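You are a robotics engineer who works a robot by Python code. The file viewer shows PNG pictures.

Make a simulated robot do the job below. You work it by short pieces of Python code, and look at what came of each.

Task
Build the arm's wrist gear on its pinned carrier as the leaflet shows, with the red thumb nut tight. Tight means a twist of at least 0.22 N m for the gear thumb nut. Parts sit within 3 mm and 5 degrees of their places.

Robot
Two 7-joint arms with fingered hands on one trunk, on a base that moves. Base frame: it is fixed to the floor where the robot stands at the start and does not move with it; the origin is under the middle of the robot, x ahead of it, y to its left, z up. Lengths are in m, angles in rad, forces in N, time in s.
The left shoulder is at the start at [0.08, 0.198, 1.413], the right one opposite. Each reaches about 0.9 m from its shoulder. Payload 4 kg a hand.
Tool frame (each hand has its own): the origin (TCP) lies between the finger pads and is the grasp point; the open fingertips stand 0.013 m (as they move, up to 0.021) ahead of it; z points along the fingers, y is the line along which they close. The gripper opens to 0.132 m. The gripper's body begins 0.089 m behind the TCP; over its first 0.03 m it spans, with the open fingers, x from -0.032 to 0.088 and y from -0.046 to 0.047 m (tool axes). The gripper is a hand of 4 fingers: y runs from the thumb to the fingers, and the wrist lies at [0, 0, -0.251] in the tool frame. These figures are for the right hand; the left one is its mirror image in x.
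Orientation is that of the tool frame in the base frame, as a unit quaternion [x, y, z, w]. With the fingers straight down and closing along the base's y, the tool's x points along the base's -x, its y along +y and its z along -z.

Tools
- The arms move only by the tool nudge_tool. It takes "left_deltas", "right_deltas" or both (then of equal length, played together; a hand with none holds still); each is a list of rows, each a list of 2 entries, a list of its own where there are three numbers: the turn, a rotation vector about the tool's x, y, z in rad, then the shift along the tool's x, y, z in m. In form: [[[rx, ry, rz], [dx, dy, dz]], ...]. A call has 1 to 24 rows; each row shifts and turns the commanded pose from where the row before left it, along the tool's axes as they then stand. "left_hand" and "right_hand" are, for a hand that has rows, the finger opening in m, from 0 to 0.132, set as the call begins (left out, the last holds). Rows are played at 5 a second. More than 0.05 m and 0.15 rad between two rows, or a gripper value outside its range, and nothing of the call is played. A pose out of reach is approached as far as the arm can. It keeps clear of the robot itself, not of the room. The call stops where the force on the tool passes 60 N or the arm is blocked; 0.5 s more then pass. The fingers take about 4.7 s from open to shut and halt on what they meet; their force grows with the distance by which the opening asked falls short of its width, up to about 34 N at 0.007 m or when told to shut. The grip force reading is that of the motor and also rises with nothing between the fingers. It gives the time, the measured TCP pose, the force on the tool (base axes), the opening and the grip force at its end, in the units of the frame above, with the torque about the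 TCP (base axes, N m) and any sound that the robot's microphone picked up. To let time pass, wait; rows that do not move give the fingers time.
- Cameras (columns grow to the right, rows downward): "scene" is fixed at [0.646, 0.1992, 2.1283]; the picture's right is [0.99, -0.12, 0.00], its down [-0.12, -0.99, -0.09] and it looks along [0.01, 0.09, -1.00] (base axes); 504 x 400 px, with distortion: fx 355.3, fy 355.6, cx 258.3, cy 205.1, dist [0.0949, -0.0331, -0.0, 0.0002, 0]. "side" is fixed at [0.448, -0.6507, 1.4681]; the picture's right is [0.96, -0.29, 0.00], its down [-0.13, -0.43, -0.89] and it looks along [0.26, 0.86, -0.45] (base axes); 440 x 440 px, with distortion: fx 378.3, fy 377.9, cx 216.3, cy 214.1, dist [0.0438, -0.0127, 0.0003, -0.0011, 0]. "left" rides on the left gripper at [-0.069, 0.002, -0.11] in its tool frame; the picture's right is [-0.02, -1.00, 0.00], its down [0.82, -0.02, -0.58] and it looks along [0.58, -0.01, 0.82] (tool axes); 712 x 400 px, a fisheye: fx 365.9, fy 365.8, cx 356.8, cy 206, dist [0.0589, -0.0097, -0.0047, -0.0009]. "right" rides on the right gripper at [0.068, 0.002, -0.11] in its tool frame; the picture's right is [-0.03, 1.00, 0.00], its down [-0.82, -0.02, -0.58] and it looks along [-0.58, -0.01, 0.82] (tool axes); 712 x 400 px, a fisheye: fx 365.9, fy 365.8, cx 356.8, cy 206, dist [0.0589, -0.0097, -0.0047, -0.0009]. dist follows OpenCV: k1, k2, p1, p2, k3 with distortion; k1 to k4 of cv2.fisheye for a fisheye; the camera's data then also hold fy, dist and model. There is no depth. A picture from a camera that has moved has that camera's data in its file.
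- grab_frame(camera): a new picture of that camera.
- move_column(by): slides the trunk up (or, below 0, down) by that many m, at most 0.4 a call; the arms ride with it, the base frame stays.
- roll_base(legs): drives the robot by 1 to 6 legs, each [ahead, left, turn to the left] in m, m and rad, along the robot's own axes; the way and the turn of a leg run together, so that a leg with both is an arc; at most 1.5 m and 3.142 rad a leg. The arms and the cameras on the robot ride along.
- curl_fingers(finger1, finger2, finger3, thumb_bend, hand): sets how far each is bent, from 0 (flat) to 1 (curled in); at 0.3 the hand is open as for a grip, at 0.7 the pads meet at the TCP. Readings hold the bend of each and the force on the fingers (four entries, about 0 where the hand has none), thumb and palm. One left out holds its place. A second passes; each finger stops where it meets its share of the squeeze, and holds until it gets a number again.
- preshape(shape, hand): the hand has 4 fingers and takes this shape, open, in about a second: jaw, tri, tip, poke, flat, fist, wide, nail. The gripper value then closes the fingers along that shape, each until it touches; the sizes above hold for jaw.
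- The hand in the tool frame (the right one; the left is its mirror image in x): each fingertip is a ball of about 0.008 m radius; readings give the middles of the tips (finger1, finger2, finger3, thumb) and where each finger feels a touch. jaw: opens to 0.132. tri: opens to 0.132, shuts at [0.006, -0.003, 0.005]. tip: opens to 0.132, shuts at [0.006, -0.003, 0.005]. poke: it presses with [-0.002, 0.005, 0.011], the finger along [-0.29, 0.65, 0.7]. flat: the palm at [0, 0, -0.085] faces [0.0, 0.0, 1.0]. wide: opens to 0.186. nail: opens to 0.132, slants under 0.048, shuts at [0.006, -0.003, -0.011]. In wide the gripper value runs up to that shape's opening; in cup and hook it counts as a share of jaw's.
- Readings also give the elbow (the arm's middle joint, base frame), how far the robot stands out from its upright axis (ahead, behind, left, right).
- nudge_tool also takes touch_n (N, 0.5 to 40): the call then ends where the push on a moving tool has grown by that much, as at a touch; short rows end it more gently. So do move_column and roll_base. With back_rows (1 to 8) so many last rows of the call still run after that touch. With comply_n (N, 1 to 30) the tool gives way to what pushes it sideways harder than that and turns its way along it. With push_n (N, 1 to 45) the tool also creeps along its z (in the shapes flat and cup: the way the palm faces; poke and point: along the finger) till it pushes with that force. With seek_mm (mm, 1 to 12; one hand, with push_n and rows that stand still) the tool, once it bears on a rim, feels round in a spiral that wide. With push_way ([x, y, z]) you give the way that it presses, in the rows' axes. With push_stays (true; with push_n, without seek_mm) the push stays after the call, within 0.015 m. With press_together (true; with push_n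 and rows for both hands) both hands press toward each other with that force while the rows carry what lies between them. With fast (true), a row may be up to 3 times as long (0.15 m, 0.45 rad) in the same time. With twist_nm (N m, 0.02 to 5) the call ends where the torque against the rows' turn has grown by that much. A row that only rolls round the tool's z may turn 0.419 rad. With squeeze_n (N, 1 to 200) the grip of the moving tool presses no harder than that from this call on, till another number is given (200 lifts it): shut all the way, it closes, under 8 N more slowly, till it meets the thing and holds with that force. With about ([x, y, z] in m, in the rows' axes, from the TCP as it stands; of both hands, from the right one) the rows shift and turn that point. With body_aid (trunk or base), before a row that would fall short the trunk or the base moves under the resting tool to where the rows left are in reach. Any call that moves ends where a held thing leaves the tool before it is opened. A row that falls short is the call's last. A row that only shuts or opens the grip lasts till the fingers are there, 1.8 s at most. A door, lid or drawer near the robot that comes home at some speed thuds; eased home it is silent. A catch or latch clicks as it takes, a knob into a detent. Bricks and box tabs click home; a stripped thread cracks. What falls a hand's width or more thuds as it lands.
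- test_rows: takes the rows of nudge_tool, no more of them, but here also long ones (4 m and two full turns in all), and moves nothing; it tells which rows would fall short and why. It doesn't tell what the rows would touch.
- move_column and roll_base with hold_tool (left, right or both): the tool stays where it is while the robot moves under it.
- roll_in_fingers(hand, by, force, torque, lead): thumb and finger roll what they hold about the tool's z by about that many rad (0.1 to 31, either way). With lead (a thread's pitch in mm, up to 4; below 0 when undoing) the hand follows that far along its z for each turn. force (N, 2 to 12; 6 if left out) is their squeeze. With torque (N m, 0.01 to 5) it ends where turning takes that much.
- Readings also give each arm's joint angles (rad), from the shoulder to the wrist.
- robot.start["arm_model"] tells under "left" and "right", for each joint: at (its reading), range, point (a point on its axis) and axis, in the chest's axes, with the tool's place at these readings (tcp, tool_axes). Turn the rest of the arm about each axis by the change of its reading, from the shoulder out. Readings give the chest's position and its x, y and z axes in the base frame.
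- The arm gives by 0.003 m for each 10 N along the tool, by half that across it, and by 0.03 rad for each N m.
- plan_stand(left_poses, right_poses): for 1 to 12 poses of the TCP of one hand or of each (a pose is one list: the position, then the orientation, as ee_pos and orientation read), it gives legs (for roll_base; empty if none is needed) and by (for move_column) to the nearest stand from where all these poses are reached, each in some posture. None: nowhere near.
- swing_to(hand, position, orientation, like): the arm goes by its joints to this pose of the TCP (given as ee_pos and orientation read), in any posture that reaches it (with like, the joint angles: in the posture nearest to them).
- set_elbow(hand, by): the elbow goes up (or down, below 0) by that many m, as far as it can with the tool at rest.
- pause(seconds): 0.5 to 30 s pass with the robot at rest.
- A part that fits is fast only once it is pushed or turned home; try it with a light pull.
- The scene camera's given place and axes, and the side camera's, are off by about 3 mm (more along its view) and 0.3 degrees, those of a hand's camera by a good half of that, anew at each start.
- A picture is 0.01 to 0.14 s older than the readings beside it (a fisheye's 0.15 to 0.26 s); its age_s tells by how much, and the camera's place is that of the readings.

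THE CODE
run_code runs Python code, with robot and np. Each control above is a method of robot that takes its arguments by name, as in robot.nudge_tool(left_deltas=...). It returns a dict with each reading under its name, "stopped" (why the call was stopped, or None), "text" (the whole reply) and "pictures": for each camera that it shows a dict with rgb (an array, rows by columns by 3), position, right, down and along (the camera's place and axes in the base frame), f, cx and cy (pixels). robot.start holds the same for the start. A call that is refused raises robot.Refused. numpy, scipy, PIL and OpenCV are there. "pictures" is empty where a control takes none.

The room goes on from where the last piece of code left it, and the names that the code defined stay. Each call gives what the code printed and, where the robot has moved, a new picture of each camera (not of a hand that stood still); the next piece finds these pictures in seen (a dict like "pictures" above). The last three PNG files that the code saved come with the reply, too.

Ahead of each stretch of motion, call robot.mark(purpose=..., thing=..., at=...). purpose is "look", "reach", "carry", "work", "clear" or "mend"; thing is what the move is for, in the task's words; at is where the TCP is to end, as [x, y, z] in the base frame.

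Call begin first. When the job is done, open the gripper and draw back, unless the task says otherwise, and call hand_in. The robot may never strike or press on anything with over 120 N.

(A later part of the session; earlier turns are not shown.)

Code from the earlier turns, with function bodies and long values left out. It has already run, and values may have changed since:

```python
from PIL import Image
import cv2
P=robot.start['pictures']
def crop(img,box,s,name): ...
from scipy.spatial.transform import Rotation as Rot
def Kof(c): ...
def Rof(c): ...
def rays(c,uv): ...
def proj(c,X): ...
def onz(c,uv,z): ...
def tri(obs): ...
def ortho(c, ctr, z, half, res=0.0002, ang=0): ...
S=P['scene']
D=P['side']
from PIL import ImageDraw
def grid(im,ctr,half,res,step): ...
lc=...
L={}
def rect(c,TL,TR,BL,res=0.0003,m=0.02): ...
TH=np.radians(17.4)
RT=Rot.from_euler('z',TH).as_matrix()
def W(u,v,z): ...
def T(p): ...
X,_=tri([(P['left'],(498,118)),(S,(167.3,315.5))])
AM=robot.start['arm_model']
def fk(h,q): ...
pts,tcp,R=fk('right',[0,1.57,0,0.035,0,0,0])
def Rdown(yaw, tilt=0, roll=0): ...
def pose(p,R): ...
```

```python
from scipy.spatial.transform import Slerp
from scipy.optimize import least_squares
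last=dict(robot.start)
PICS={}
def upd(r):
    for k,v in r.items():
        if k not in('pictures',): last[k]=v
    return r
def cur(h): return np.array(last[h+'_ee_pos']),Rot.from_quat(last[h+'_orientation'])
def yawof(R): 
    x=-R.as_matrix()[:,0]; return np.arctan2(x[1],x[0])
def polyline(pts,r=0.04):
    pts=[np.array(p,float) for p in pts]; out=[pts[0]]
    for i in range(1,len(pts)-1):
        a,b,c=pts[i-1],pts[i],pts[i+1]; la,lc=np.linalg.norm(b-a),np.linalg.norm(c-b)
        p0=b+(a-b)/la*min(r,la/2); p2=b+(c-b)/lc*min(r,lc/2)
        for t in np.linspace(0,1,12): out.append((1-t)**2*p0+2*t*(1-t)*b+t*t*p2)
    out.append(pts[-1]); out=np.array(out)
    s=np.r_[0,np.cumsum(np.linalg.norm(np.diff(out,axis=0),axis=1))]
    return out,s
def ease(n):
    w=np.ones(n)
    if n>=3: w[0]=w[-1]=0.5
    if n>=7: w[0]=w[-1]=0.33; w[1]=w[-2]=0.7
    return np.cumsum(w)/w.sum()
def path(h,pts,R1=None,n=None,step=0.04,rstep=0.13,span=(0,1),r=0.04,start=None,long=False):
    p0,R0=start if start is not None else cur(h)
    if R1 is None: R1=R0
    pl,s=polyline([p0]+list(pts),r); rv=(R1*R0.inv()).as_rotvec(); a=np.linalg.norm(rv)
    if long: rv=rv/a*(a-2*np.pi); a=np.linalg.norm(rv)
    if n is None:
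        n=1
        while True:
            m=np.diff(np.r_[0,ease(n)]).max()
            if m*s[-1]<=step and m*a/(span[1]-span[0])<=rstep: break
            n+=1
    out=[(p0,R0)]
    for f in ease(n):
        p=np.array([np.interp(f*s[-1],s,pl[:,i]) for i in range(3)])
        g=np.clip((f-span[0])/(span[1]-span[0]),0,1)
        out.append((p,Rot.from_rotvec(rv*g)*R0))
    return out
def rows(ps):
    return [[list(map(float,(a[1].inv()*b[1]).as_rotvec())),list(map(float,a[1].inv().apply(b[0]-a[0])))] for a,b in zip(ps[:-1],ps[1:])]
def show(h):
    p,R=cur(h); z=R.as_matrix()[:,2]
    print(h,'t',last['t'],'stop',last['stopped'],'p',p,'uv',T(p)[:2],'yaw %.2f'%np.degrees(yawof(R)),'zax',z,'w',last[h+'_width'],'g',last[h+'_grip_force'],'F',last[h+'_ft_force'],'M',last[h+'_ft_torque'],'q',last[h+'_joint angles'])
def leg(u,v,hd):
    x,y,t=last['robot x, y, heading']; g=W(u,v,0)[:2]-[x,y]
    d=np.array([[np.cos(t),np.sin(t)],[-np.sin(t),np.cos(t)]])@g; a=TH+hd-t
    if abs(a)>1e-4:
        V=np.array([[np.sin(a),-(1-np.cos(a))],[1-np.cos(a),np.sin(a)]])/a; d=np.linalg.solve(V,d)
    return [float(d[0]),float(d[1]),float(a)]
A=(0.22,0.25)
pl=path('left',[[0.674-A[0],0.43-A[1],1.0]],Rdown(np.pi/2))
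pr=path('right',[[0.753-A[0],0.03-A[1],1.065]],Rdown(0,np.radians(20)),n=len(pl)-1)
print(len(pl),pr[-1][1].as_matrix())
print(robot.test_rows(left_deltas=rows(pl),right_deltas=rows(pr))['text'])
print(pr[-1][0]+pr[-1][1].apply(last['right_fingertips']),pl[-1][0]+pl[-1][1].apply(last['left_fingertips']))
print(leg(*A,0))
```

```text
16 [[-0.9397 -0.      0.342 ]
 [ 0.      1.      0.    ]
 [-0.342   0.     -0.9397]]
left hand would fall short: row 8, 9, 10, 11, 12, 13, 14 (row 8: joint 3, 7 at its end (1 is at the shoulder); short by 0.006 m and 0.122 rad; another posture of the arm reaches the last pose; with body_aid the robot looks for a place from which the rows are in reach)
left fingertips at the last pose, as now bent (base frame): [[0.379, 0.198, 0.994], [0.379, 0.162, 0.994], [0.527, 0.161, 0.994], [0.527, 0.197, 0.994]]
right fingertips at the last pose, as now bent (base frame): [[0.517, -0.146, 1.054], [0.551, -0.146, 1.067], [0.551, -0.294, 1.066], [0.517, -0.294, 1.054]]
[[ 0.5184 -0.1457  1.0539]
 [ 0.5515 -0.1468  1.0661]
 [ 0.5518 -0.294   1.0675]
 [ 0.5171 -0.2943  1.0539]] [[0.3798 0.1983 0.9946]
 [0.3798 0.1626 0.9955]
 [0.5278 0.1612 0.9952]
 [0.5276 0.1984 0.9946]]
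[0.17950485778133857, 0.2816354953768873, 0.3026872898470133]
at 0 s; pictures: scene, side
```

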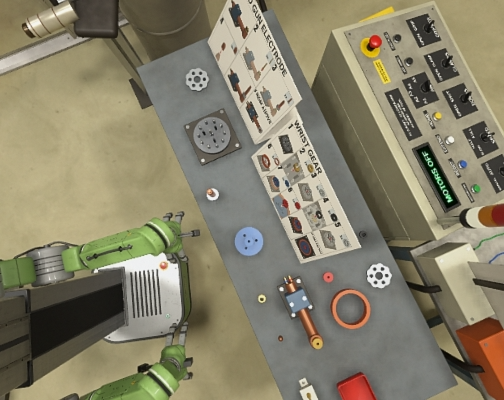

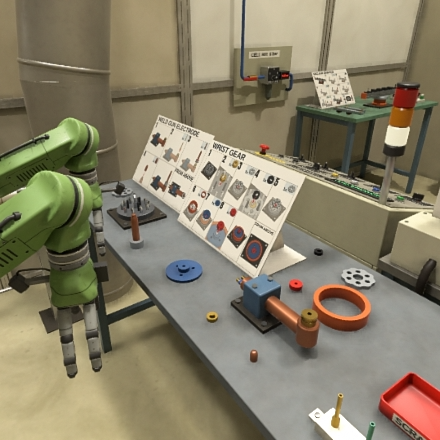

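```python
pr=path('right',[[0.753-A[0],0.03-A[1],1.065]],Rdown(0,np.radians(20)))
pl=path('left',[[0.695-A[0],0.40-A[1],1.015]],Rdown(0),n=len(pr)-1)
t=robot.test_rows(left_deltas=rows(pl),right_deltas=rows(pr))['text']; print(t)
if 'fall short: row' not in t:
    robot.mark(purpose='reach',thing='pinned carrier and leaflet',at=list(W(0.753,0.03,1.065)))
    r=upd(robot.nudge_tool(left_deltas=rows(pl),right_deltas=rows(pr))); show('left');show('right')
    PICS['m1']=r['pictures']; print(r['pictures'].keys())
    r=upd(robot.roll_base(legs=[leg(*A,0)])); print(r['text']); PICS['m2']=r['pictures']
    show('left');show('right')
```

```text
every row is in reach
left fingertips at the last pose, as now bent (base frame): [[0.492, 0.223, 1.01], [0.456, 0.223, 1.01], [0.455, 0.075, 1.01], [0.491, 0.075, 1.01]]
right fingertips at the last pose, as now bent (base frame): [[0.517, -0.146, 1.054], [0.551, -0.146, 1.067], [0.551, -0.294, 1.066], [0.517, -0.294, 1.054]]
left t 2.7 stop None p [0.473  0.1491 1.0148] uv [0.4959 0.0008] yaw 0.11 zax [ 0.  0. -1.] w 0.1319 g 0.1 F [0.1, 0.5, 0.3] M [-0.01, 0.0, 0.0] q [-0.122, -0.372, 1.316, 0.993, 0.998, -2.519, 2.691]
right t 2.7 stop None p [ 0.5327 -0.2175  1.0647] uv [ 0.4433 -0.3668] yaw -0.00 zax [ 0.3445  0.     -0.9388] w 0.1319 g 0.1 F [-0.8, -0.2, 0.3] M [0.01, -0.01, -0.02] q [0.059, -0.211, 0.901, 1.532, 2.264, 2.386, 0.621]
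dict_keys([])
t: 5.1
left_ee_pos: [0.5411, 0.5856, 1.0165]
left_orientation: [-0.152, 0.988, 0.002, -0.001]
left_ft_force: [-0.8, -0.4, -0.7]
left_ft_torque: [-0.01, 0.03, 0.0]
left_width: 0.1319
left_grip_force: 0.1
left_shape: jaw
left_bend: [0.3, 0.3, 0.3, 0.3]
left_finger forces: [0.1, 0.1, 0.0, 0.1, 0.1, 0.0]
left_fingertips: [[-0.0183, 0.0742, 0.0054], [0.0174, 0.0742, 0.0045], [0.0188, -0.0738, 0.0048], [-0.0184, -0.0736, 0.0054]]
left_joint angles: [-0.122, -0.372, 1.318, 0.993, 1.0, -2.52, 2.693]
left_elbow: [0.2465, 0.5325, 1.1896]
right_ee_pos: [0.7084, 0.252, 1.0651]
right_orientation: [-0.15, 0.973, 0.029, 0.173]
right_ft_force: [0.4, 0.5, -0.2]
right_ft_torque: [0.02, 0.02, 0.05]
right_width: 0.1319
right_grip_force: 0.0
right_shape: jaw
right_bend: [0.3, 0.3, 0.3, 0.3]
right_finger forces: [0.0, 0.0, 0.0, 0.1, 0.1, 0.0]
right_fingertips: [[0.0175, 0.0743, 0.0054], [-0.0178, 0.0732, 0.0053], [-0.0185, -0.074, 0.0041], [0.0187, -0.0743, 0.005]]
right_joint angles: [0.059, -0.211, 0.901, 1.532, 2.264, 2.388, 0.621]
right_elbow: [0.3663, 0.1633, 1.1474]
trunk travel left (down, up): [-0.826, 0.014]
robot x, y, heading: [0.1342, 0.301, 0.309]
stands out: [0.567, 0.275, 0.275, 0.305]
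chest position: [0.1379, 0.2999, 1.4156]
chest axes: [[0.9534, 0.3018, -0.0007], [-0.3018, 0.9534, 0.0029], [0.0016, -0.0025, 1.0]]
left t 5.1 stop None p [0.5411 0.5856 1.0165] uv [0.6915 0.397 ] yaw 17.49 zax [-0.0026  0.0037 -1.    ] w 0.1319 g 0.1 F [-0.8, -0.4, -0.7] M [-0.01, 0.03, 0.0] q [-0.122, -0.372, 1.318, 0.993, 1.0, -2.52, 2.693]
right t 5.1 stop None p [0.7084 0.252  1.0651] uv [0.7513 0.0286] yaw 17.48 zax [ 0.328   0.1083 -0.9385] w 0.1319 g 0.0 F [0.4, 0.5, -0.2] M [0.02, 0.02, 0.05] q [0.059, -0.211, 0.901, 1.532, 2.264, 2.388, 0.621]
at 5 s; pictures: scene, right, left, side
```

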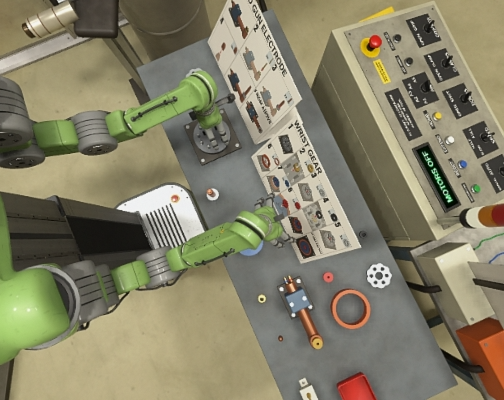

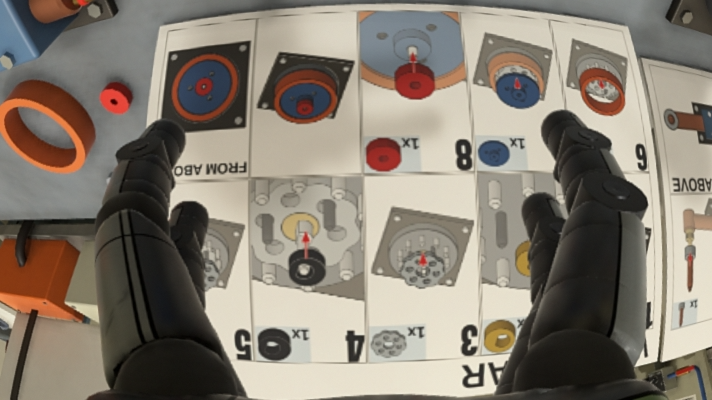

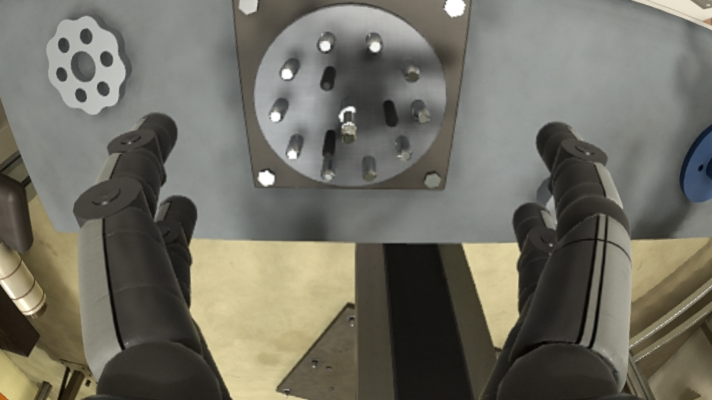

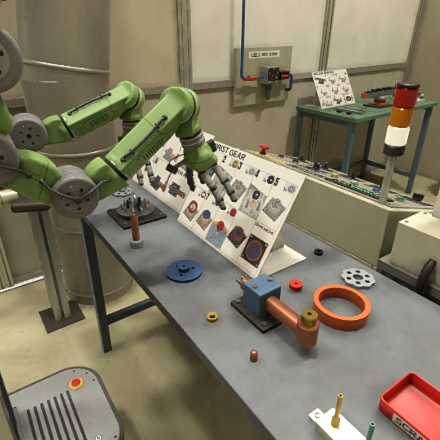

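```python
def grab(h,name):
    r=robot.grab_frame(camera=h); c=r['pictures'][h]
    if h in('left','right'):
        if h+'_ee_pos' in r: upd(r)
        c['tcp']=cur(h); c['tips']=np.array(last[h+'_fingertips'])
    PICS[name]=c; return c
cR=grab('right','R0'); cL=grab('left','L0')
print(robot.grab_frame(camera='left')['text'])
im=rect(cR,L['TL'],L['TR'],L['BL'],0.00015)
print(im.shape)
Image.fromarray(im[300:1200,850:2550]).save('a.png')
Image.fromarray(im[1150:2100,100:2950]).resize((1900,633)).save('b.png')
crop(cL['rgb'],(240,0,460,200),6,'c.png')
```

```text
taken
(2243, 3023, 3)
at 5 s; pictures: a.png, b.png, c.png
```

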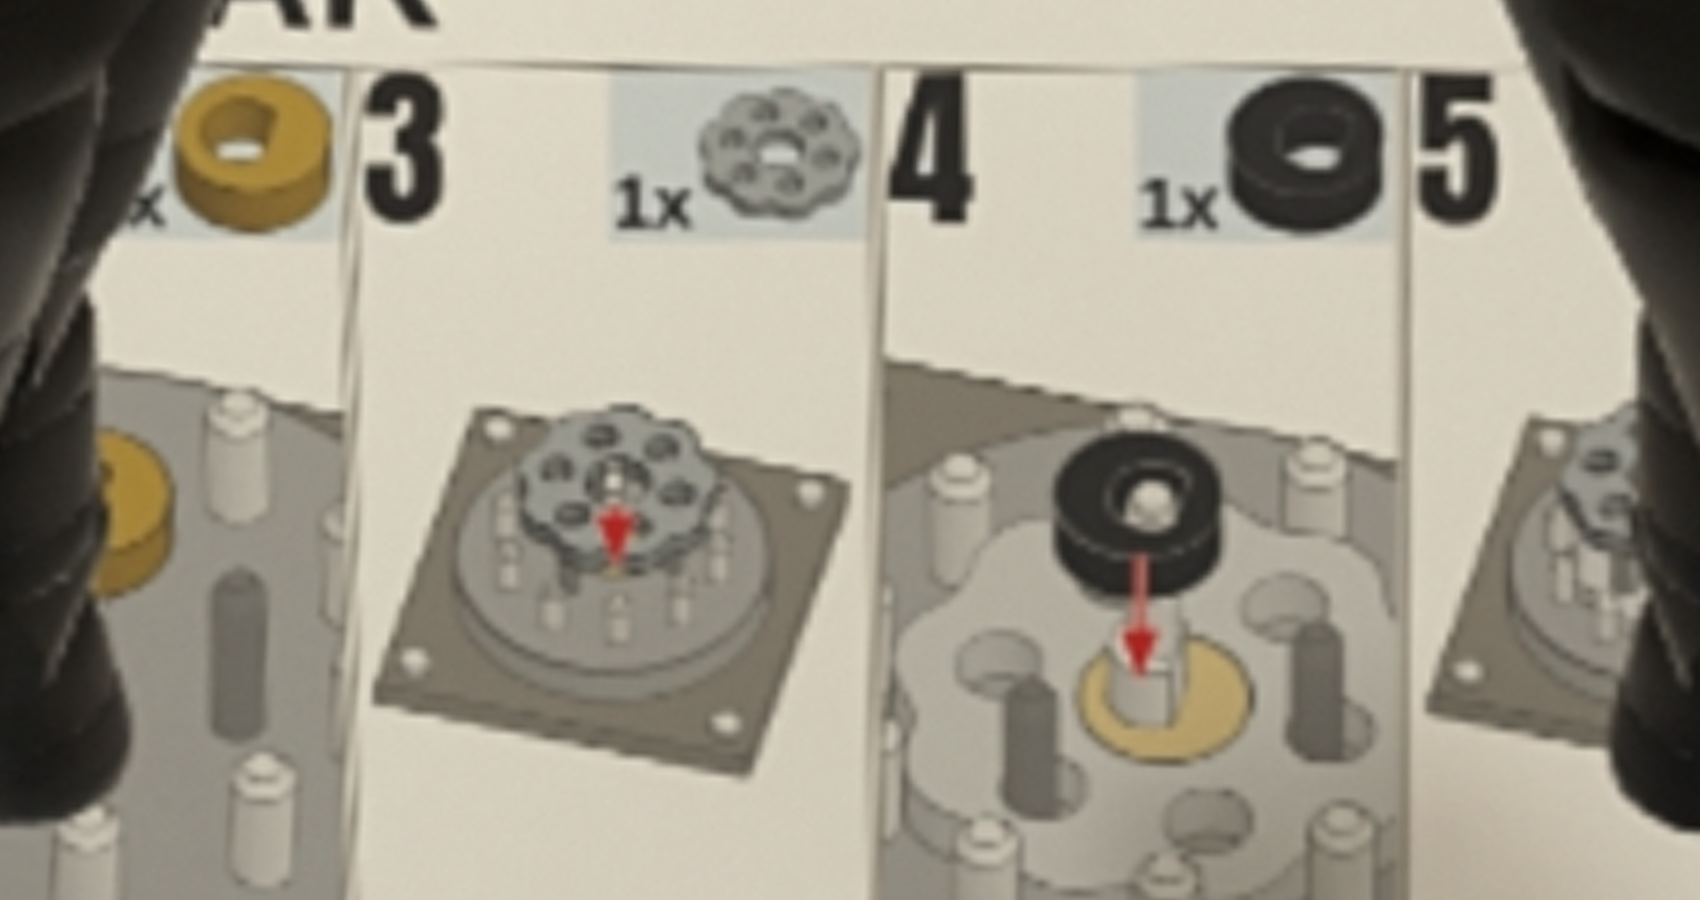

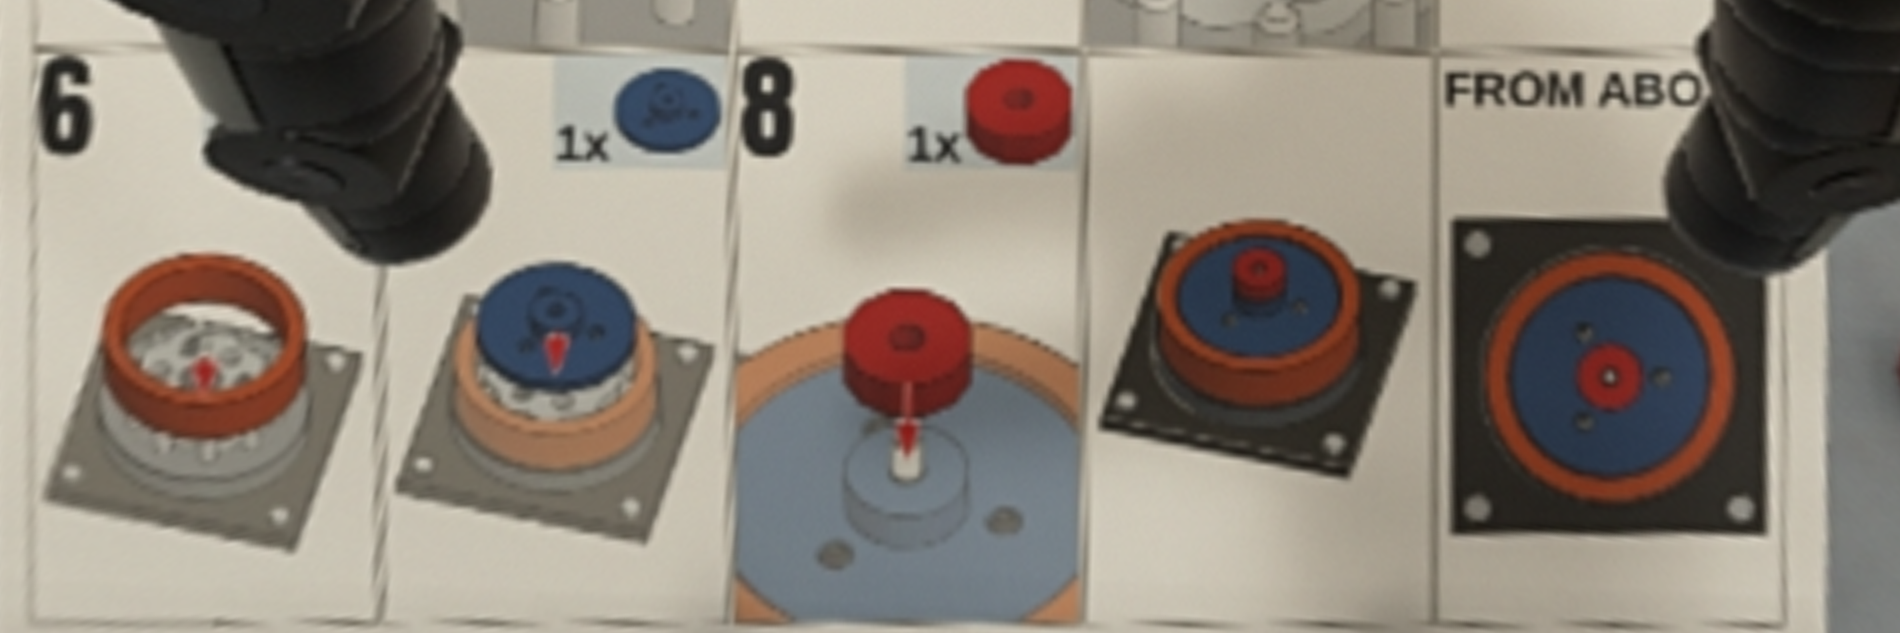

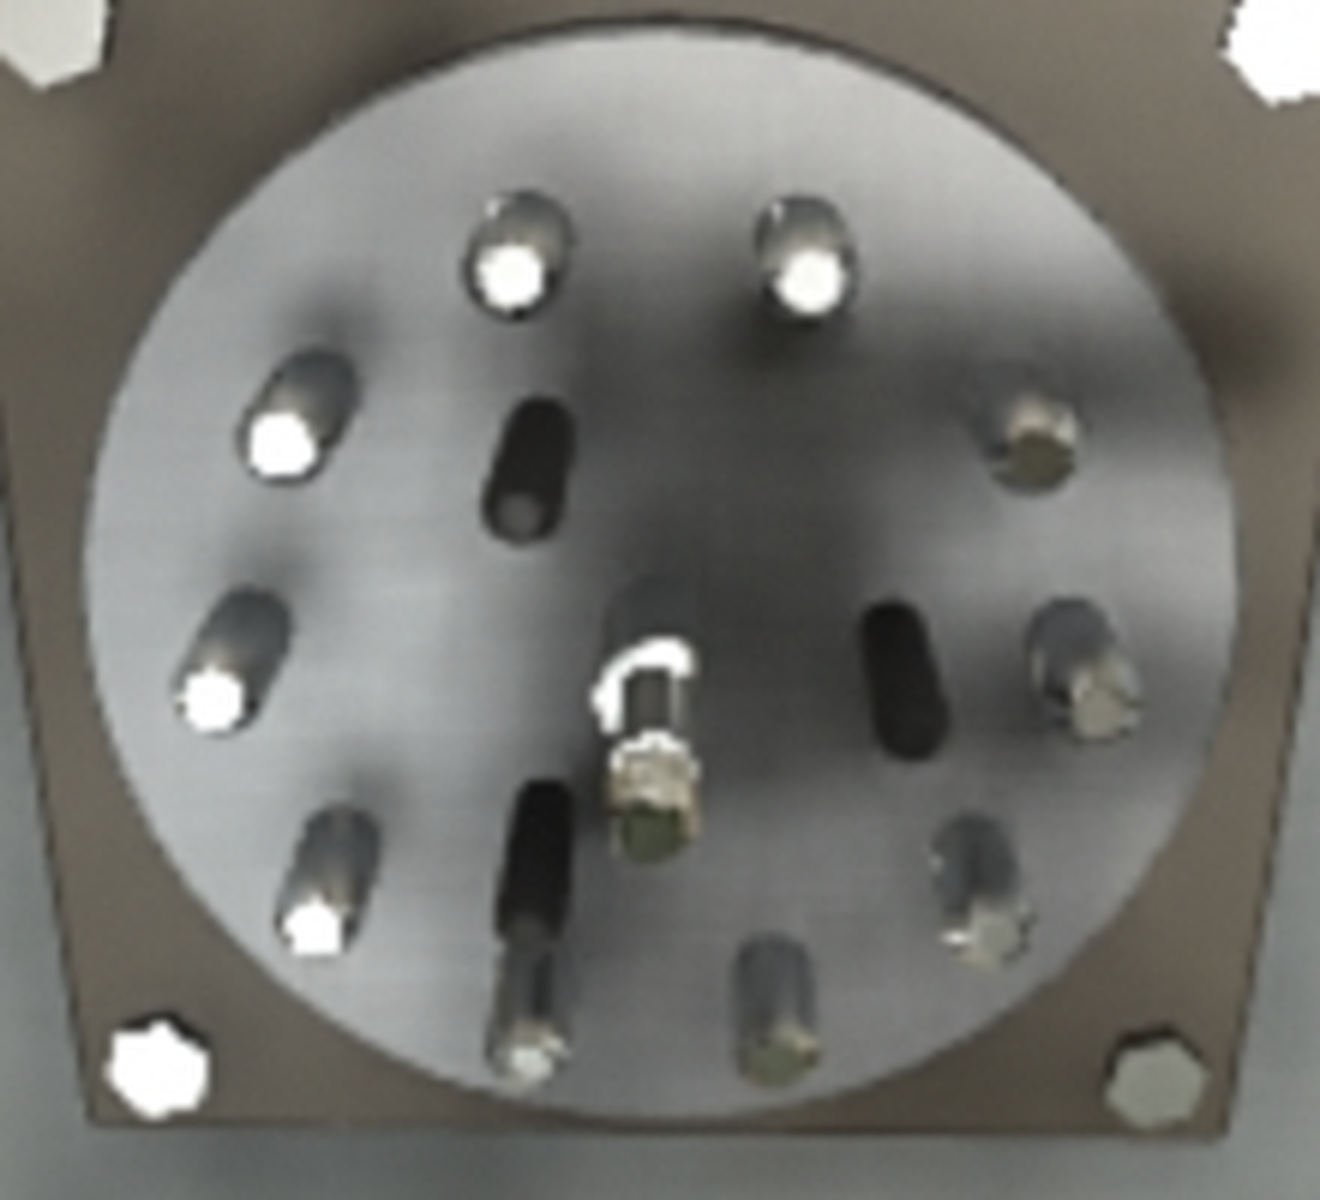

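```python
for nm,h in(('L0','left'),('R0','right')):
    c=PICS[nm];p,R=c['tcp']; print(R.inv().apply(c['position']-p),R.inv().apply(Rof(c).T))
    c=P[h];p,R=np.array(robot.start[h+'_ee_pos']),Rot.from_quat(robot.start[h+'_orientation']); print(R.inv().apply(c['position']-p),R.inv().apply(Rof(c).T))
def px(box,s,pts): return (np.array(pts,float)+0.5)/s-0.5+np.array(box[:2])
print('shaft top',tri([(cL,px((240,0),6,(650,828))),(S,(175+320/9-.5,60+640/9-.5)),(D,(95+395/10-.5,170+240/10-.5))]))
print('corner',tri([(cL,px((240,0),6,(1226,1138))),(S,px((175,60),9,(243,948))),(D,px((95,170),10,(293,575)))]))
print('corner',tri([(cL,px((240,0),6,(90,1128))),(S,px((175,60),9,(76,590))),(D,px((95,170),10,(120,403)))]))
from scipy.ndimage import map_coordinates,gaussian_filter1d
def edges(c,X,N,w=3.0,chan=None,sign=0,thr=6):
    # X 3D curve points, N 3D outward normals. returns subpixel edge points
    uv=proj(c,X); 
    tg=np.cross([0,0,1.],N); t2=proj(c,X+tg*1e-4)-uv; t2/=np.linalg.norm(t2,axis=1,keepdims=True)
    n2=np.c_[-t2[:,1],t2[:,0]]; sg=np.sign(((proj(c,X+N*1e-4)-uv)*n2).sum(1)); n2*=sg[:,None]
    s=np.arange(-w-1,w+1.01,0.125); Q=uv[:,None,:]+s[None,:,None]*n2[:,None,:]
    img=c['rgb'].astype(float)
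    ims=[img[...,k] for k in range(3)] if chan is None else [img@np.array(chan,float)]
    G=np.array([gaussian_filter1d(map_coordinates(i,[Q[...,1],Q[...,0]],order=3,mode='nearest'),4,axis=1,order=1)*8 for i in ims])
    g=np.sqrt((G**2).mean(0)) if sign==0 else sign*G.mean(0)
    g=g[:,8:-8]; s=s[8:-8]; k=g.argmax(1); ok=(k>0)&(k<len(s)-1); k=np.clip(k,1,len(s)-2); i=np.arange(len(k))
    a,b,d=g[i,k-1],g[i,k],g[i,k+1]; off=s[k]+0.125*0.5*(a-d)/np.minimum(a-2*b+d,-1e-9)
    H,Wd=img.shape[:2]
    ok&=(b>thr)&(uv[:,0]>2)&(uv[:,0]<Wd-3)&(uv[:,1]>2)&(uv[:,1]<H-3)
    return uv+off[:,None]*n2,ok,n2
def circ(ctr,r,a):
    N=np.c_[np.cos(a),np.sin(a),0*a]; return np.array(ctr)+r*N,N
def fitcirc(c,ctr,r,arcs=((0,360),),w=3,n=120,fixr=False,**kw):
    a=np.radians(np.concatenate([np.arange(s,e,360/n) for s,e in arcs])); ctr=np.array(ctr,float)
    for it in range(4):
        X,N=circ(ctr,r,a); e,ok,_=edges(c,X,N,w if it<2 else min(w,1.5),**kw); Q=onz(c,e[ok],ctr[2])
        f=least_squares(lambda p:np.hypot(*(Q[:,:2]-p[:2]).T)-(r if fixr else p[2]),[ctr[0],ctr[1],r],loss='cauchy',f_scale=0.0002)
        ctr[:2]=f.x[:2]; r=r if fixr else f.x[2]
    return ctr,r,np.median(abs(f.fun)),int(ok.sum()),e[ok]
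GR=[.3,.59,.11]
f=fitcirc(cL,[0.524,0.582,0.892],0.0655,w=8,chan=GR,sign=-1);print(f[:4],T(f[0]))
print(fitcirc(S,[0.524,0.582,0.892],0.0655,w=2,chan=GR,sign=-1)[:4])
C0=f[0]
def ogrid(c,ctr,z,half,res,step=0.01,ang=None):
    return grid(ortho(c,ctr,z,half,res,TH-np.pi/2 if ang is None else ang),(0,0),half,res,step)
tops=px((240,0),6,[(1105,700),(1035,460),(808,280),(511,276),(279,443),(213,700),(313,929),(528,1058),(778,1066),(995,935)])
for z in(0.910,0.914,0.918):
    Q=T(onz(cL,tops,z)); m=Q.mean(0); print(z,m-T(C0),np.hypot(*(Q-m)[:,:2].T),np.degrees(np.arctan2((Q-m)[:,0],-(Q-m)[:,1])))
f=fitcirc(cL,[0.4936,0.7968,0.875],0.0135,w=4,chan=GR,sign=1);print(f[:4])
ogrid(cL,f[0],0.875,0.05,0.0001).save('a.png')
ogrid(cL,C0,0.892,0.07,0.0001).save('b.png')
Image.fromarray(np.hstack([ortho(c,p,0.876,0.05,0.00015,TH-np.pi/2) for c,p in((S,(1.0403,0.0248)),(D,(1.0403,0.0248)))]+[ortho(c,(1.0088,0.17),0.876,0.025,0.000075,TH-np.pi/2) for c in (S,D)])).resize((1998,500)).save('c.png')
```

```text
[-0.0682  0.002  -0.1095] [[-0.026  -0.9997 -0.0004]
 [ 0.8173 -0.0209 -0.5759]
 [ 0.5756 -0.0154  0.8175]]
[-0.0675  0.0008 -0.1093] [[-0.0218 -0.9997  0.0012]
 [ 0.8156 -0.0185 -0.5783]
 [ 0.5781 -0.0115  0.8158]]
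[ 0.0687  0.0025 -0.1111] [[-0.0247  0.9998  0.0006]
 [-0.8164 -0.0198 -0.5773]
 [-0.577  -0.0147  0.8165]]
[ 0.0682  0.002  -0.1104] [[-0.0257  0.9997 -0.0023]
 [-0.8173 -0.0224 -0.5758]
 [-0.5757 -0.0129  0.8176]]
shaft top (array([0.5262, 0.5835, 0.9457]), [array([4.4, 1.4]), array([-0.7, -1. ]), array([0.6, 0.4])])
corner (array([0.4757, 0.4855, 0.8726]), [array([1.7, 1.1]), array([-0.3, -0.6]), array([0.3, 0.4])])
corner (array([0.4267, 0.636 , 0.8735]), [array([1.5, 0.5]), array([-0.2, -0.4]), array([0.1, 0.1])])
(array([0.5264, 0.5865, 0.892 ]), np.float64(0.06461851070390298), np.float64(0.00015860742037361597), 116) [0.6777 0.4023 0.892 ]
(array([0.5259, 0.5826, 0.892 ]), np.float64(0.06479256301204514), np.float64(0.00021817833185491103), 120)
0.91 [-0.0016 -0.0002  0.018 ] [0.0471 0.0461 0.0463 0.0463 0.0467 0.0467 0.0469 0.0462 0.0467 0.0464] [   2.0367   36.0366   72.623   108.5252  144.6161 -179.0388 -143.3355 -107.4147  -71.6029  -35.0245]
0.914 [-0.0001 -0.0002  0.022 ] [0.0462 0.0452 0.0454 0.0454 0.0458 0.0459 0.046  0.0454 0.0459 0.0456] [   2.0367   36.0366   72.623   108.5252  144.6161 -179.0388 -143.3355 -107.4147  -71.6029  -35.0245]
0.918 [ 0.0015 -0.0003  0.026 ] [0.0454 0.0444 0.0445 0.0446 0.045  0.045  0.0451 0.0445 0.045  0.0447] [   2.0367   36.0366   72.623   108.5252  144.6161 -179.0388 -143.3355 -107.4147  -71.6029  -35.0245]
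(array([0.4948, 0.8001, 0.875 ]), np.float64(0.013024815205796627), np.float64(6.601224082488678e-05), 120)
at 5 s; pictures: a.png, b.png, c.png
```

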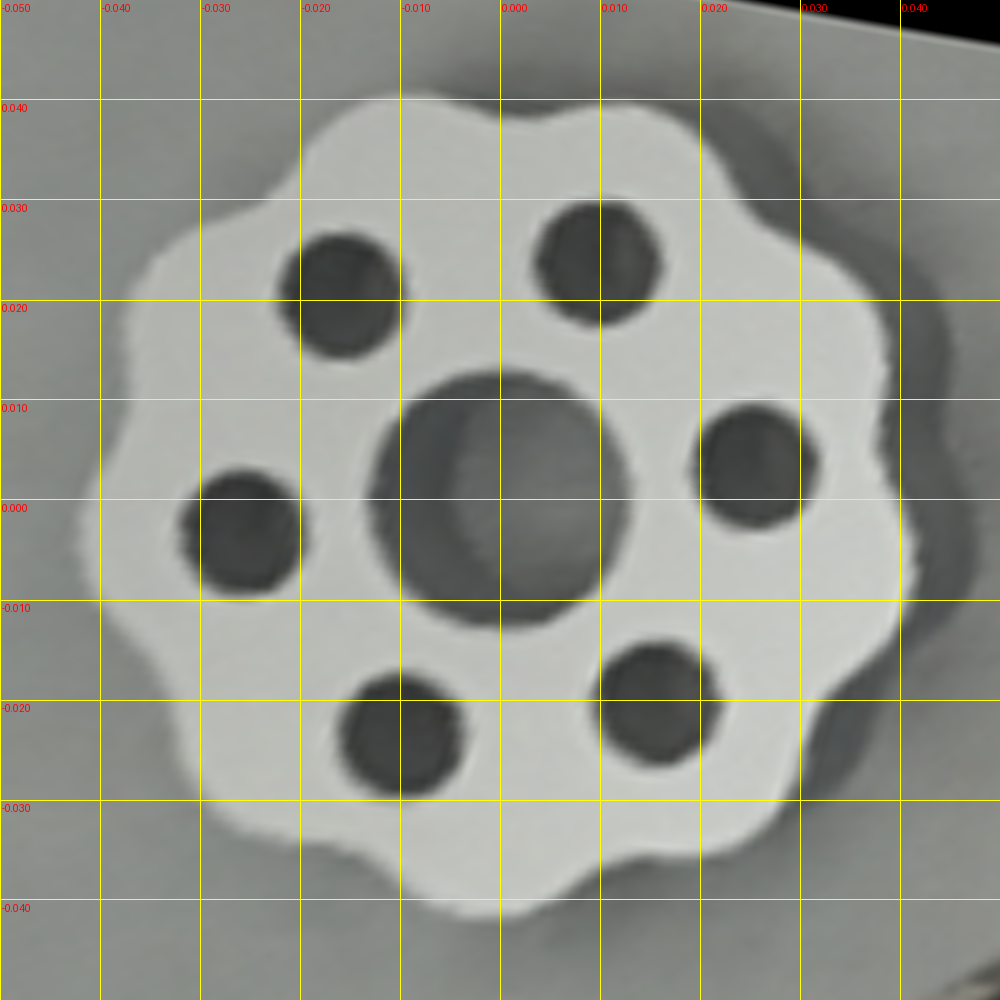

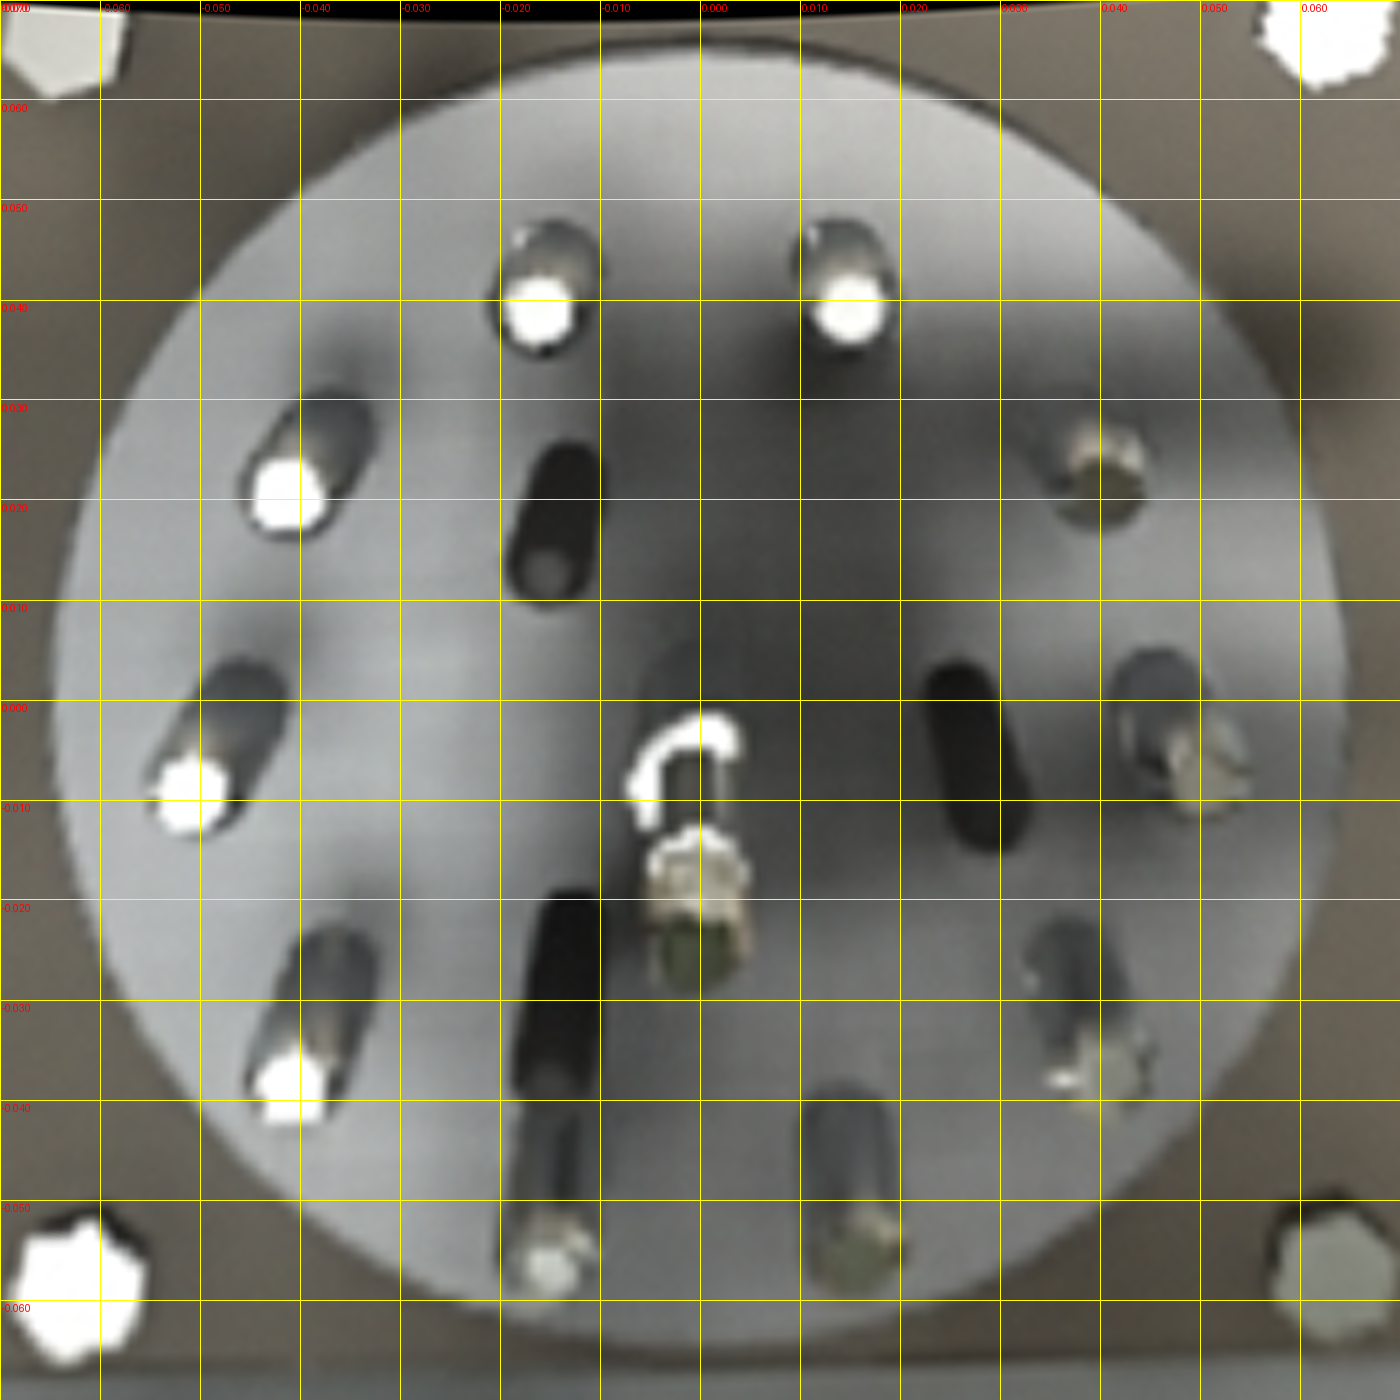

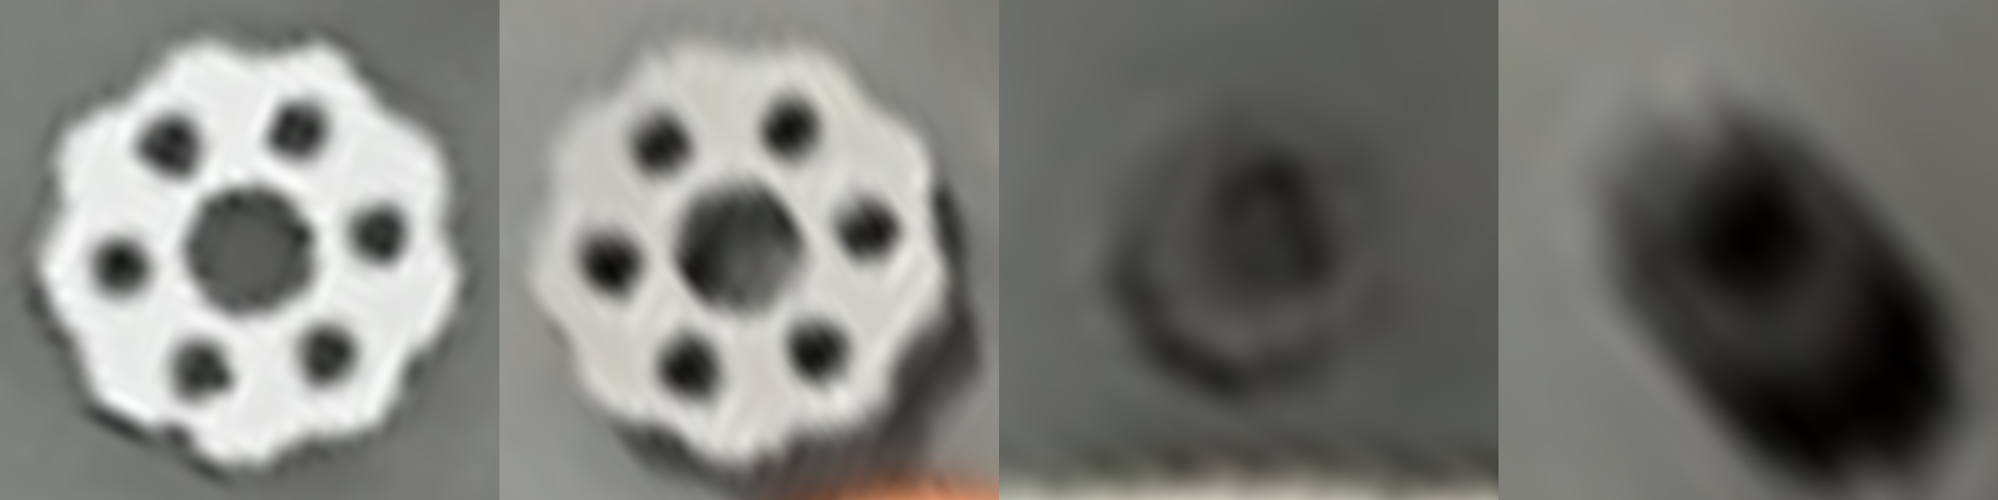

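```python
robot.mark(purpose='reach',thing='brass cam',at=[0.632,-0.005,0.875])
r=upd(robot.preshape(shape='nail',hand='right'))
print(last['right_fingertips'],last['right_bend'],last['right_width']); show('right')
c=grab('right','R1')
print(c['position'],cR['position'],c['along'],cR['along'])
c2=grab('left','L1'); print(c2['position'],cL['position'],c2['along'],cL['along']); show('left')
im=rect(c,L['TL'],L['TR'],L['BL'],0.00022)
Image.fromarray(im[150:850]).save('a.png')
for yw in(-97,83):
    pr=path('right',[[0.632,-0.005,0.99],[0.632,-0.005,0.925]],Rdown(np.radians(yw)),span=(0,0.85))
    print(len(pr),robot.test_rows(right_deltas=rows(pr))['text'])
```

```text
[[0.0175, 0.0743, 0.0054], [-0.0178, 0.0732, 0.0053], [-0.0185, -0.074, 0.0041], [0.0187, -0.0743, 0.005]] [0.3, 0.3, 0.3, 0.3] 0.1319
right t 6.0 stop None p [0.7083 0.2569 1.065 ] uv [0.7527 0.0333] yaw 17.50 zax [ 0.3283  0.1064 -0.9386] w 0.1319 g 0.0 F [-0.5, 0.2, -1.5] M [-0.05, -0.02, 0.01] q [0.059, -0.209, 0.901, 1.532, 2.264, 2.386, 0.623]
[0.6113 0.2269 1.1443] [0.6097 0.223  1.1456] [ 0.788   0.2348 -0.5692] [ 0.7887  0.2371 -0.5671]
[0.607  0.6105 1.1249] [0.6058 0.6076 1.1259] [-0.5473 -0.1887 -0.8153] [-0.5465 -0.1847 -0.8168]
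left t 6.0 stop None p [0.5417 0.5883 1.014 ] uv [0.6928 0.3994] yaw 17.49 zax [-0.0023  0.0017 -1.    ] w 0.1319 g 0.0 F [-0.3, 0.1, 0.0] M [0.01, -0.02, -0.01] q [-0.122, -0.37, 1.316, 0.993, 0.998, -2.519, 2.691]
22 every row is in reach
right fingertips at the last pose, as now bent (base frame): [[0.708, 0.001, 0.921], [0.704, -0.034, 0.921], [0.557, -0.016, 0.921], [0.561, 0.019, 0.921]]
14 every row is in reach
right fingertips at the last pose, as now bent (base frame): [[0.556, -0.016, 0.922], [0.561, 0.019, 0.922], [0.708, 0.001, 0.921], [0.703, -0.034, 0.922]]
at 6 s; pictures: scene, right, left, side
```

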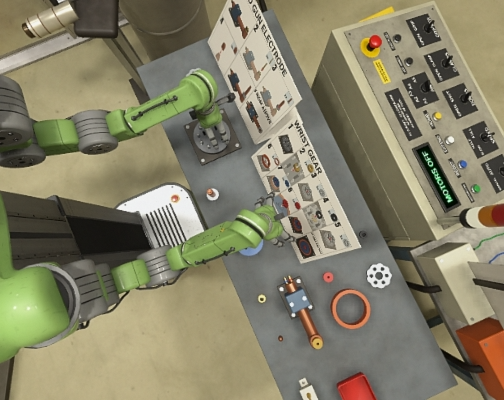

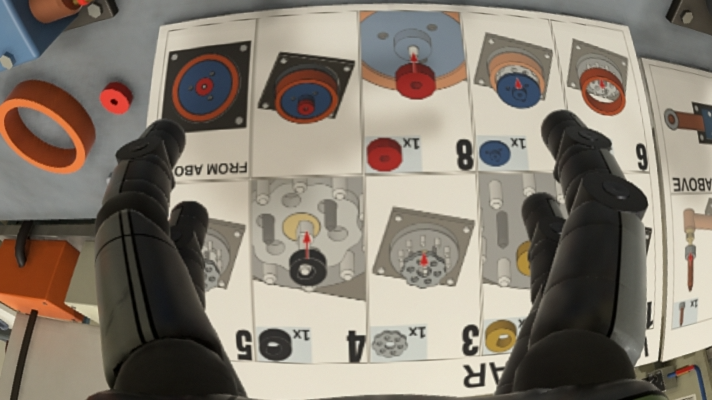

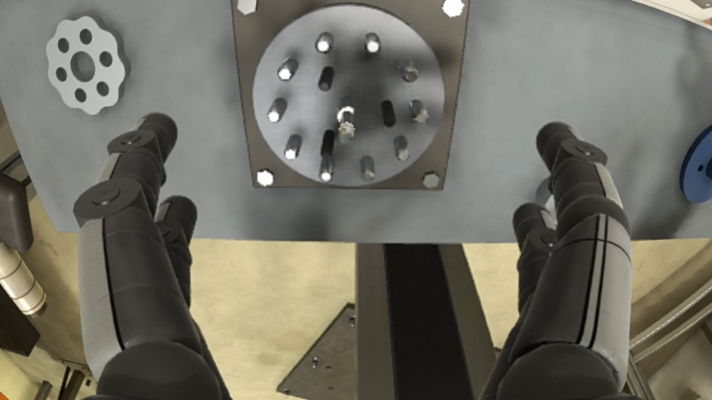

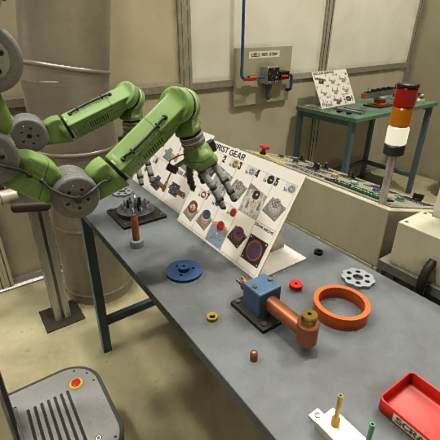

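```python
f=fitcirc(c2,C0,0.0646,w=8,chan=GR,sign=-1);print(f[:4],T(f[0]))
print(fitcirc(seen['left'],C0,0.0646,w=8,chan=GR,sign=-1)[:4],seen['left']['position'],seen['left']['along'])
print(last['robot x, y, heading'],last['chest position'],last['chest axes'])
def chest(stand=None):
    if stand is None: return np.array(last['chest position']),np.array(last['chest axes']).T
    u,v,hd,z=stand; return W(u,v,z),Rot.from_euler('z',TH+hd).as_matrix()
def ik(h,p,R,q0,stand=None):
    cp,cRm=chest(stand); pl_=cRm.T@(np.array(p)-cp); Rl=cRm.T@R.as_matrix(); rg=np.array(AM[h]['range']); q0=np.clip(q0,rg[:,0]+1e-3,rg[:,1]-1e-3)
    def f(q):
        _,t,Rr=fk(h,q); return np.r_[t-pl_,0.3*Rot.from_matrix(Rr@Rl.T).as_rotvec(),0.002*(q-q0)]
    s=least_squares(f,q0,bounds=(rg[:,0],rg[:,1]),max_nfev=40)
    pts,_,_=fk(h,s.x)
    return s.x,np.linalg.norm(s.fun[:6]),(cRm@pts.T).T+cp
def ikpath(h,ps,q0=None,stand=None,every=2):
    q=np.array(last[h+'_joint angles']) if q0 is None else q0; w=0
    for p,R in ps[1:-1:every]+[ps[-1]]:
        q,e,pts=ik(h,p,R,q,stand); w=max(w,e)
    return q,w,pts
for yw,y2,lg in((-97,107.4,True),(83,-72.6,False)):
    pr=path('right',[[0.632,-0.005,0.99],[0.632,-0.005,0.875]],Rdown(np.radians(yw)))
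    q,w,pts=ikpath('right',pr); print(q,w)
    p2=path('right',[[0.6,0.1,1.02],[0.526,0.585,1.02],[0.526,0.585,0.9]],Rdown(np.radians(y2)),start=pr[-1],long=lg)
    q,w,pts=ikpath('right',p2,q); print(q,w,T(pts)[2:])
im=rect(c,L['TL'],L['TR'],L['BL'],0.00022)
```

```text
(array([0.5272, 0.5894, 0.892 ]), np.float64(0.06433568895082756), np.float64(0.00010638653158311084), 116) [0.6793 0.4048 0.892 ]
(array([0.5272, 0.5894, 0.892 ]), np.float64(0.06432303500825214), np.float64(0.00010712454205871746), 115) [0.607  0.6105 1.1249] [-0.5473 -0.1887 -0.8153]
[0.1342, 0.3014, 0.309] [0.1387, 0.3035, 1.4165] [[0.9534, 0.3018, -0.0019], [-0.3018, 0.9534, 0.0002], [0.0019, 0.0004, 1.0]]
[ 0.6868 -0.0555  0.3934  1.4295  2.3615  2.2058  2.1031] 1.4773809238785844e-05
[-0.7485  0.3068  0.6376  0.6273  2.5244  1.9119  0.1349] 2.2075780097751256e-05 [[0.3391 0.0853 1.2564]
 [0.4538 0.1926 1.1871]
 [0.5253 0.2593 1.1512]
 [0.6768 0.4009 1.1514]
 [0.6769 0.4009 1.0814]]
[ 0.687  -0.271   0.8704  1.0572  2.4615  2.0342 -0.9387] 1.5367725782716753e-05
[-0.7212  0.6318 -0.2093  1.3481  2.3462  2.2533  3.002 ] 0.029842886314498194 [[0.3763 0.1163 1.281 ]
 [0.4524 0.1838 1.1426]
 [0.5295 0.2519 1.1267]
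 [0.6818 0.3866 1.1679]
 [0.6798 0.3862 1.0979]]
at 6 s; pictures: none, as the robot has not moved
```

```python
def go(h,ps,hand=None,**kw):
    a={h+'_deltas':rows(ps) if not isinstance(ps[0],list) else ps}
    if hand is not None: a[h+'_hand']=hand
    r=upd(robot.nudge_tool(**a,**kw)); show(h)
    for k in r:
        if k not in robot.start: print('  ',k,':',r[k])
    return r
Rg=Rdown(np.radians(-97)); PIN=np.array([0.006,-0.003,0])
tgt=np.array([0.6325,-0.004,0.925])-Rg.apply(PIN)
pr=path('right',[tgt+[0,0,0.07],tgt],Rg,span=(0,0.85))
r=go('right',pr,0.038)
print(last['right_fingertips'],last['right_bend'])
c=grab('right','Rb0')
r=upd(robot.pause(seconds=1.0)); show('right'); show('left')
c1=grab('right','Rb1'); c2=grab('left','L2')
print(c['position'],c1['position'],c['along'],c1['along'])
print(fitcirc(c2,C0,0.0646,w=8,chan=GR,sign=-1)[:4],c2['position'],c2['along'])
print(last['robot x, y, heading'],last['chest position'],last['chest axes'])
```

```text
right t 10.6 stop None p [ 0.6357 -0.0141  0.9262] uv [ 0.6024 -0.2036] yaw -96.89 zax [-0.0058 -0.0025 -1.    ] w 0.0362 g 0.0 F [-0.4, 0.0, 0.2] M [0.02, 0.01, -0.01] q [0.703, -0.035, 0.445, 1.494, 2.192, 2.452, 1.915]
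   right joints allow a turn about the tool's z of : [1.047, -5.236]
[[0.0174, 0.0253, -0.0112], [-0.018, 0.0263, -0.0109], [-0.0179, -0.0259, -0.0108], [0.0176, -0.027, -0.0113]] [0.63, 0.63, 0.63, 0.47]
right t 11.9 stop None p [ 0.6355 -0.014   0.9263] uv [ 0.6022 -0.2034] yaw -96.89 zax [-0.003  -0.0027 -1.    ] w 0.0362 g 0.2 F [0.5, 0.1, -0.8] M [0.01, -0.03, 0.02] q [0.703, -0.037, 0.445, 1.496, 2.192, 2.452, 1.915]
left t 11.9 stop None p [0.5417 0.5879 1.0141] uv [0.6927 0.399 ] yaw 17.49 zax [-0.0023  0.0017 -1.    ] w 0.1319 g 0.0 F [0.3, 0.3, 0.5] M [0.0, -0.03, -0.01] q [-0.122, -0.358, 1.279, 1.021, 1.004, -2.525, 2.698]
[0.645  0.0543 1.0356] [0.6448 0.0545 1.0357] [-0.087  -0.5727 -0.8151] [-0.0867 -0.5727 -0.8152]
(array([0.5268, 0.5888, 0.892 ]), np.float64(0.064457430404641), np.float64(0.00011486460226371731), 115) [0.607  0.61   1.1251] [-0.5473 -0.1884 -0.8154]
[0.1342, 0.3014, 0.309] [0.1382, 0.3031, 1.4198] [[0.9533, 0.3019, -0.0017], [-0.3019, 0.9533, 0.0007], [0.0019, -0.0002, 1.0]]
at 12 s; pictures: scene, right, side
```

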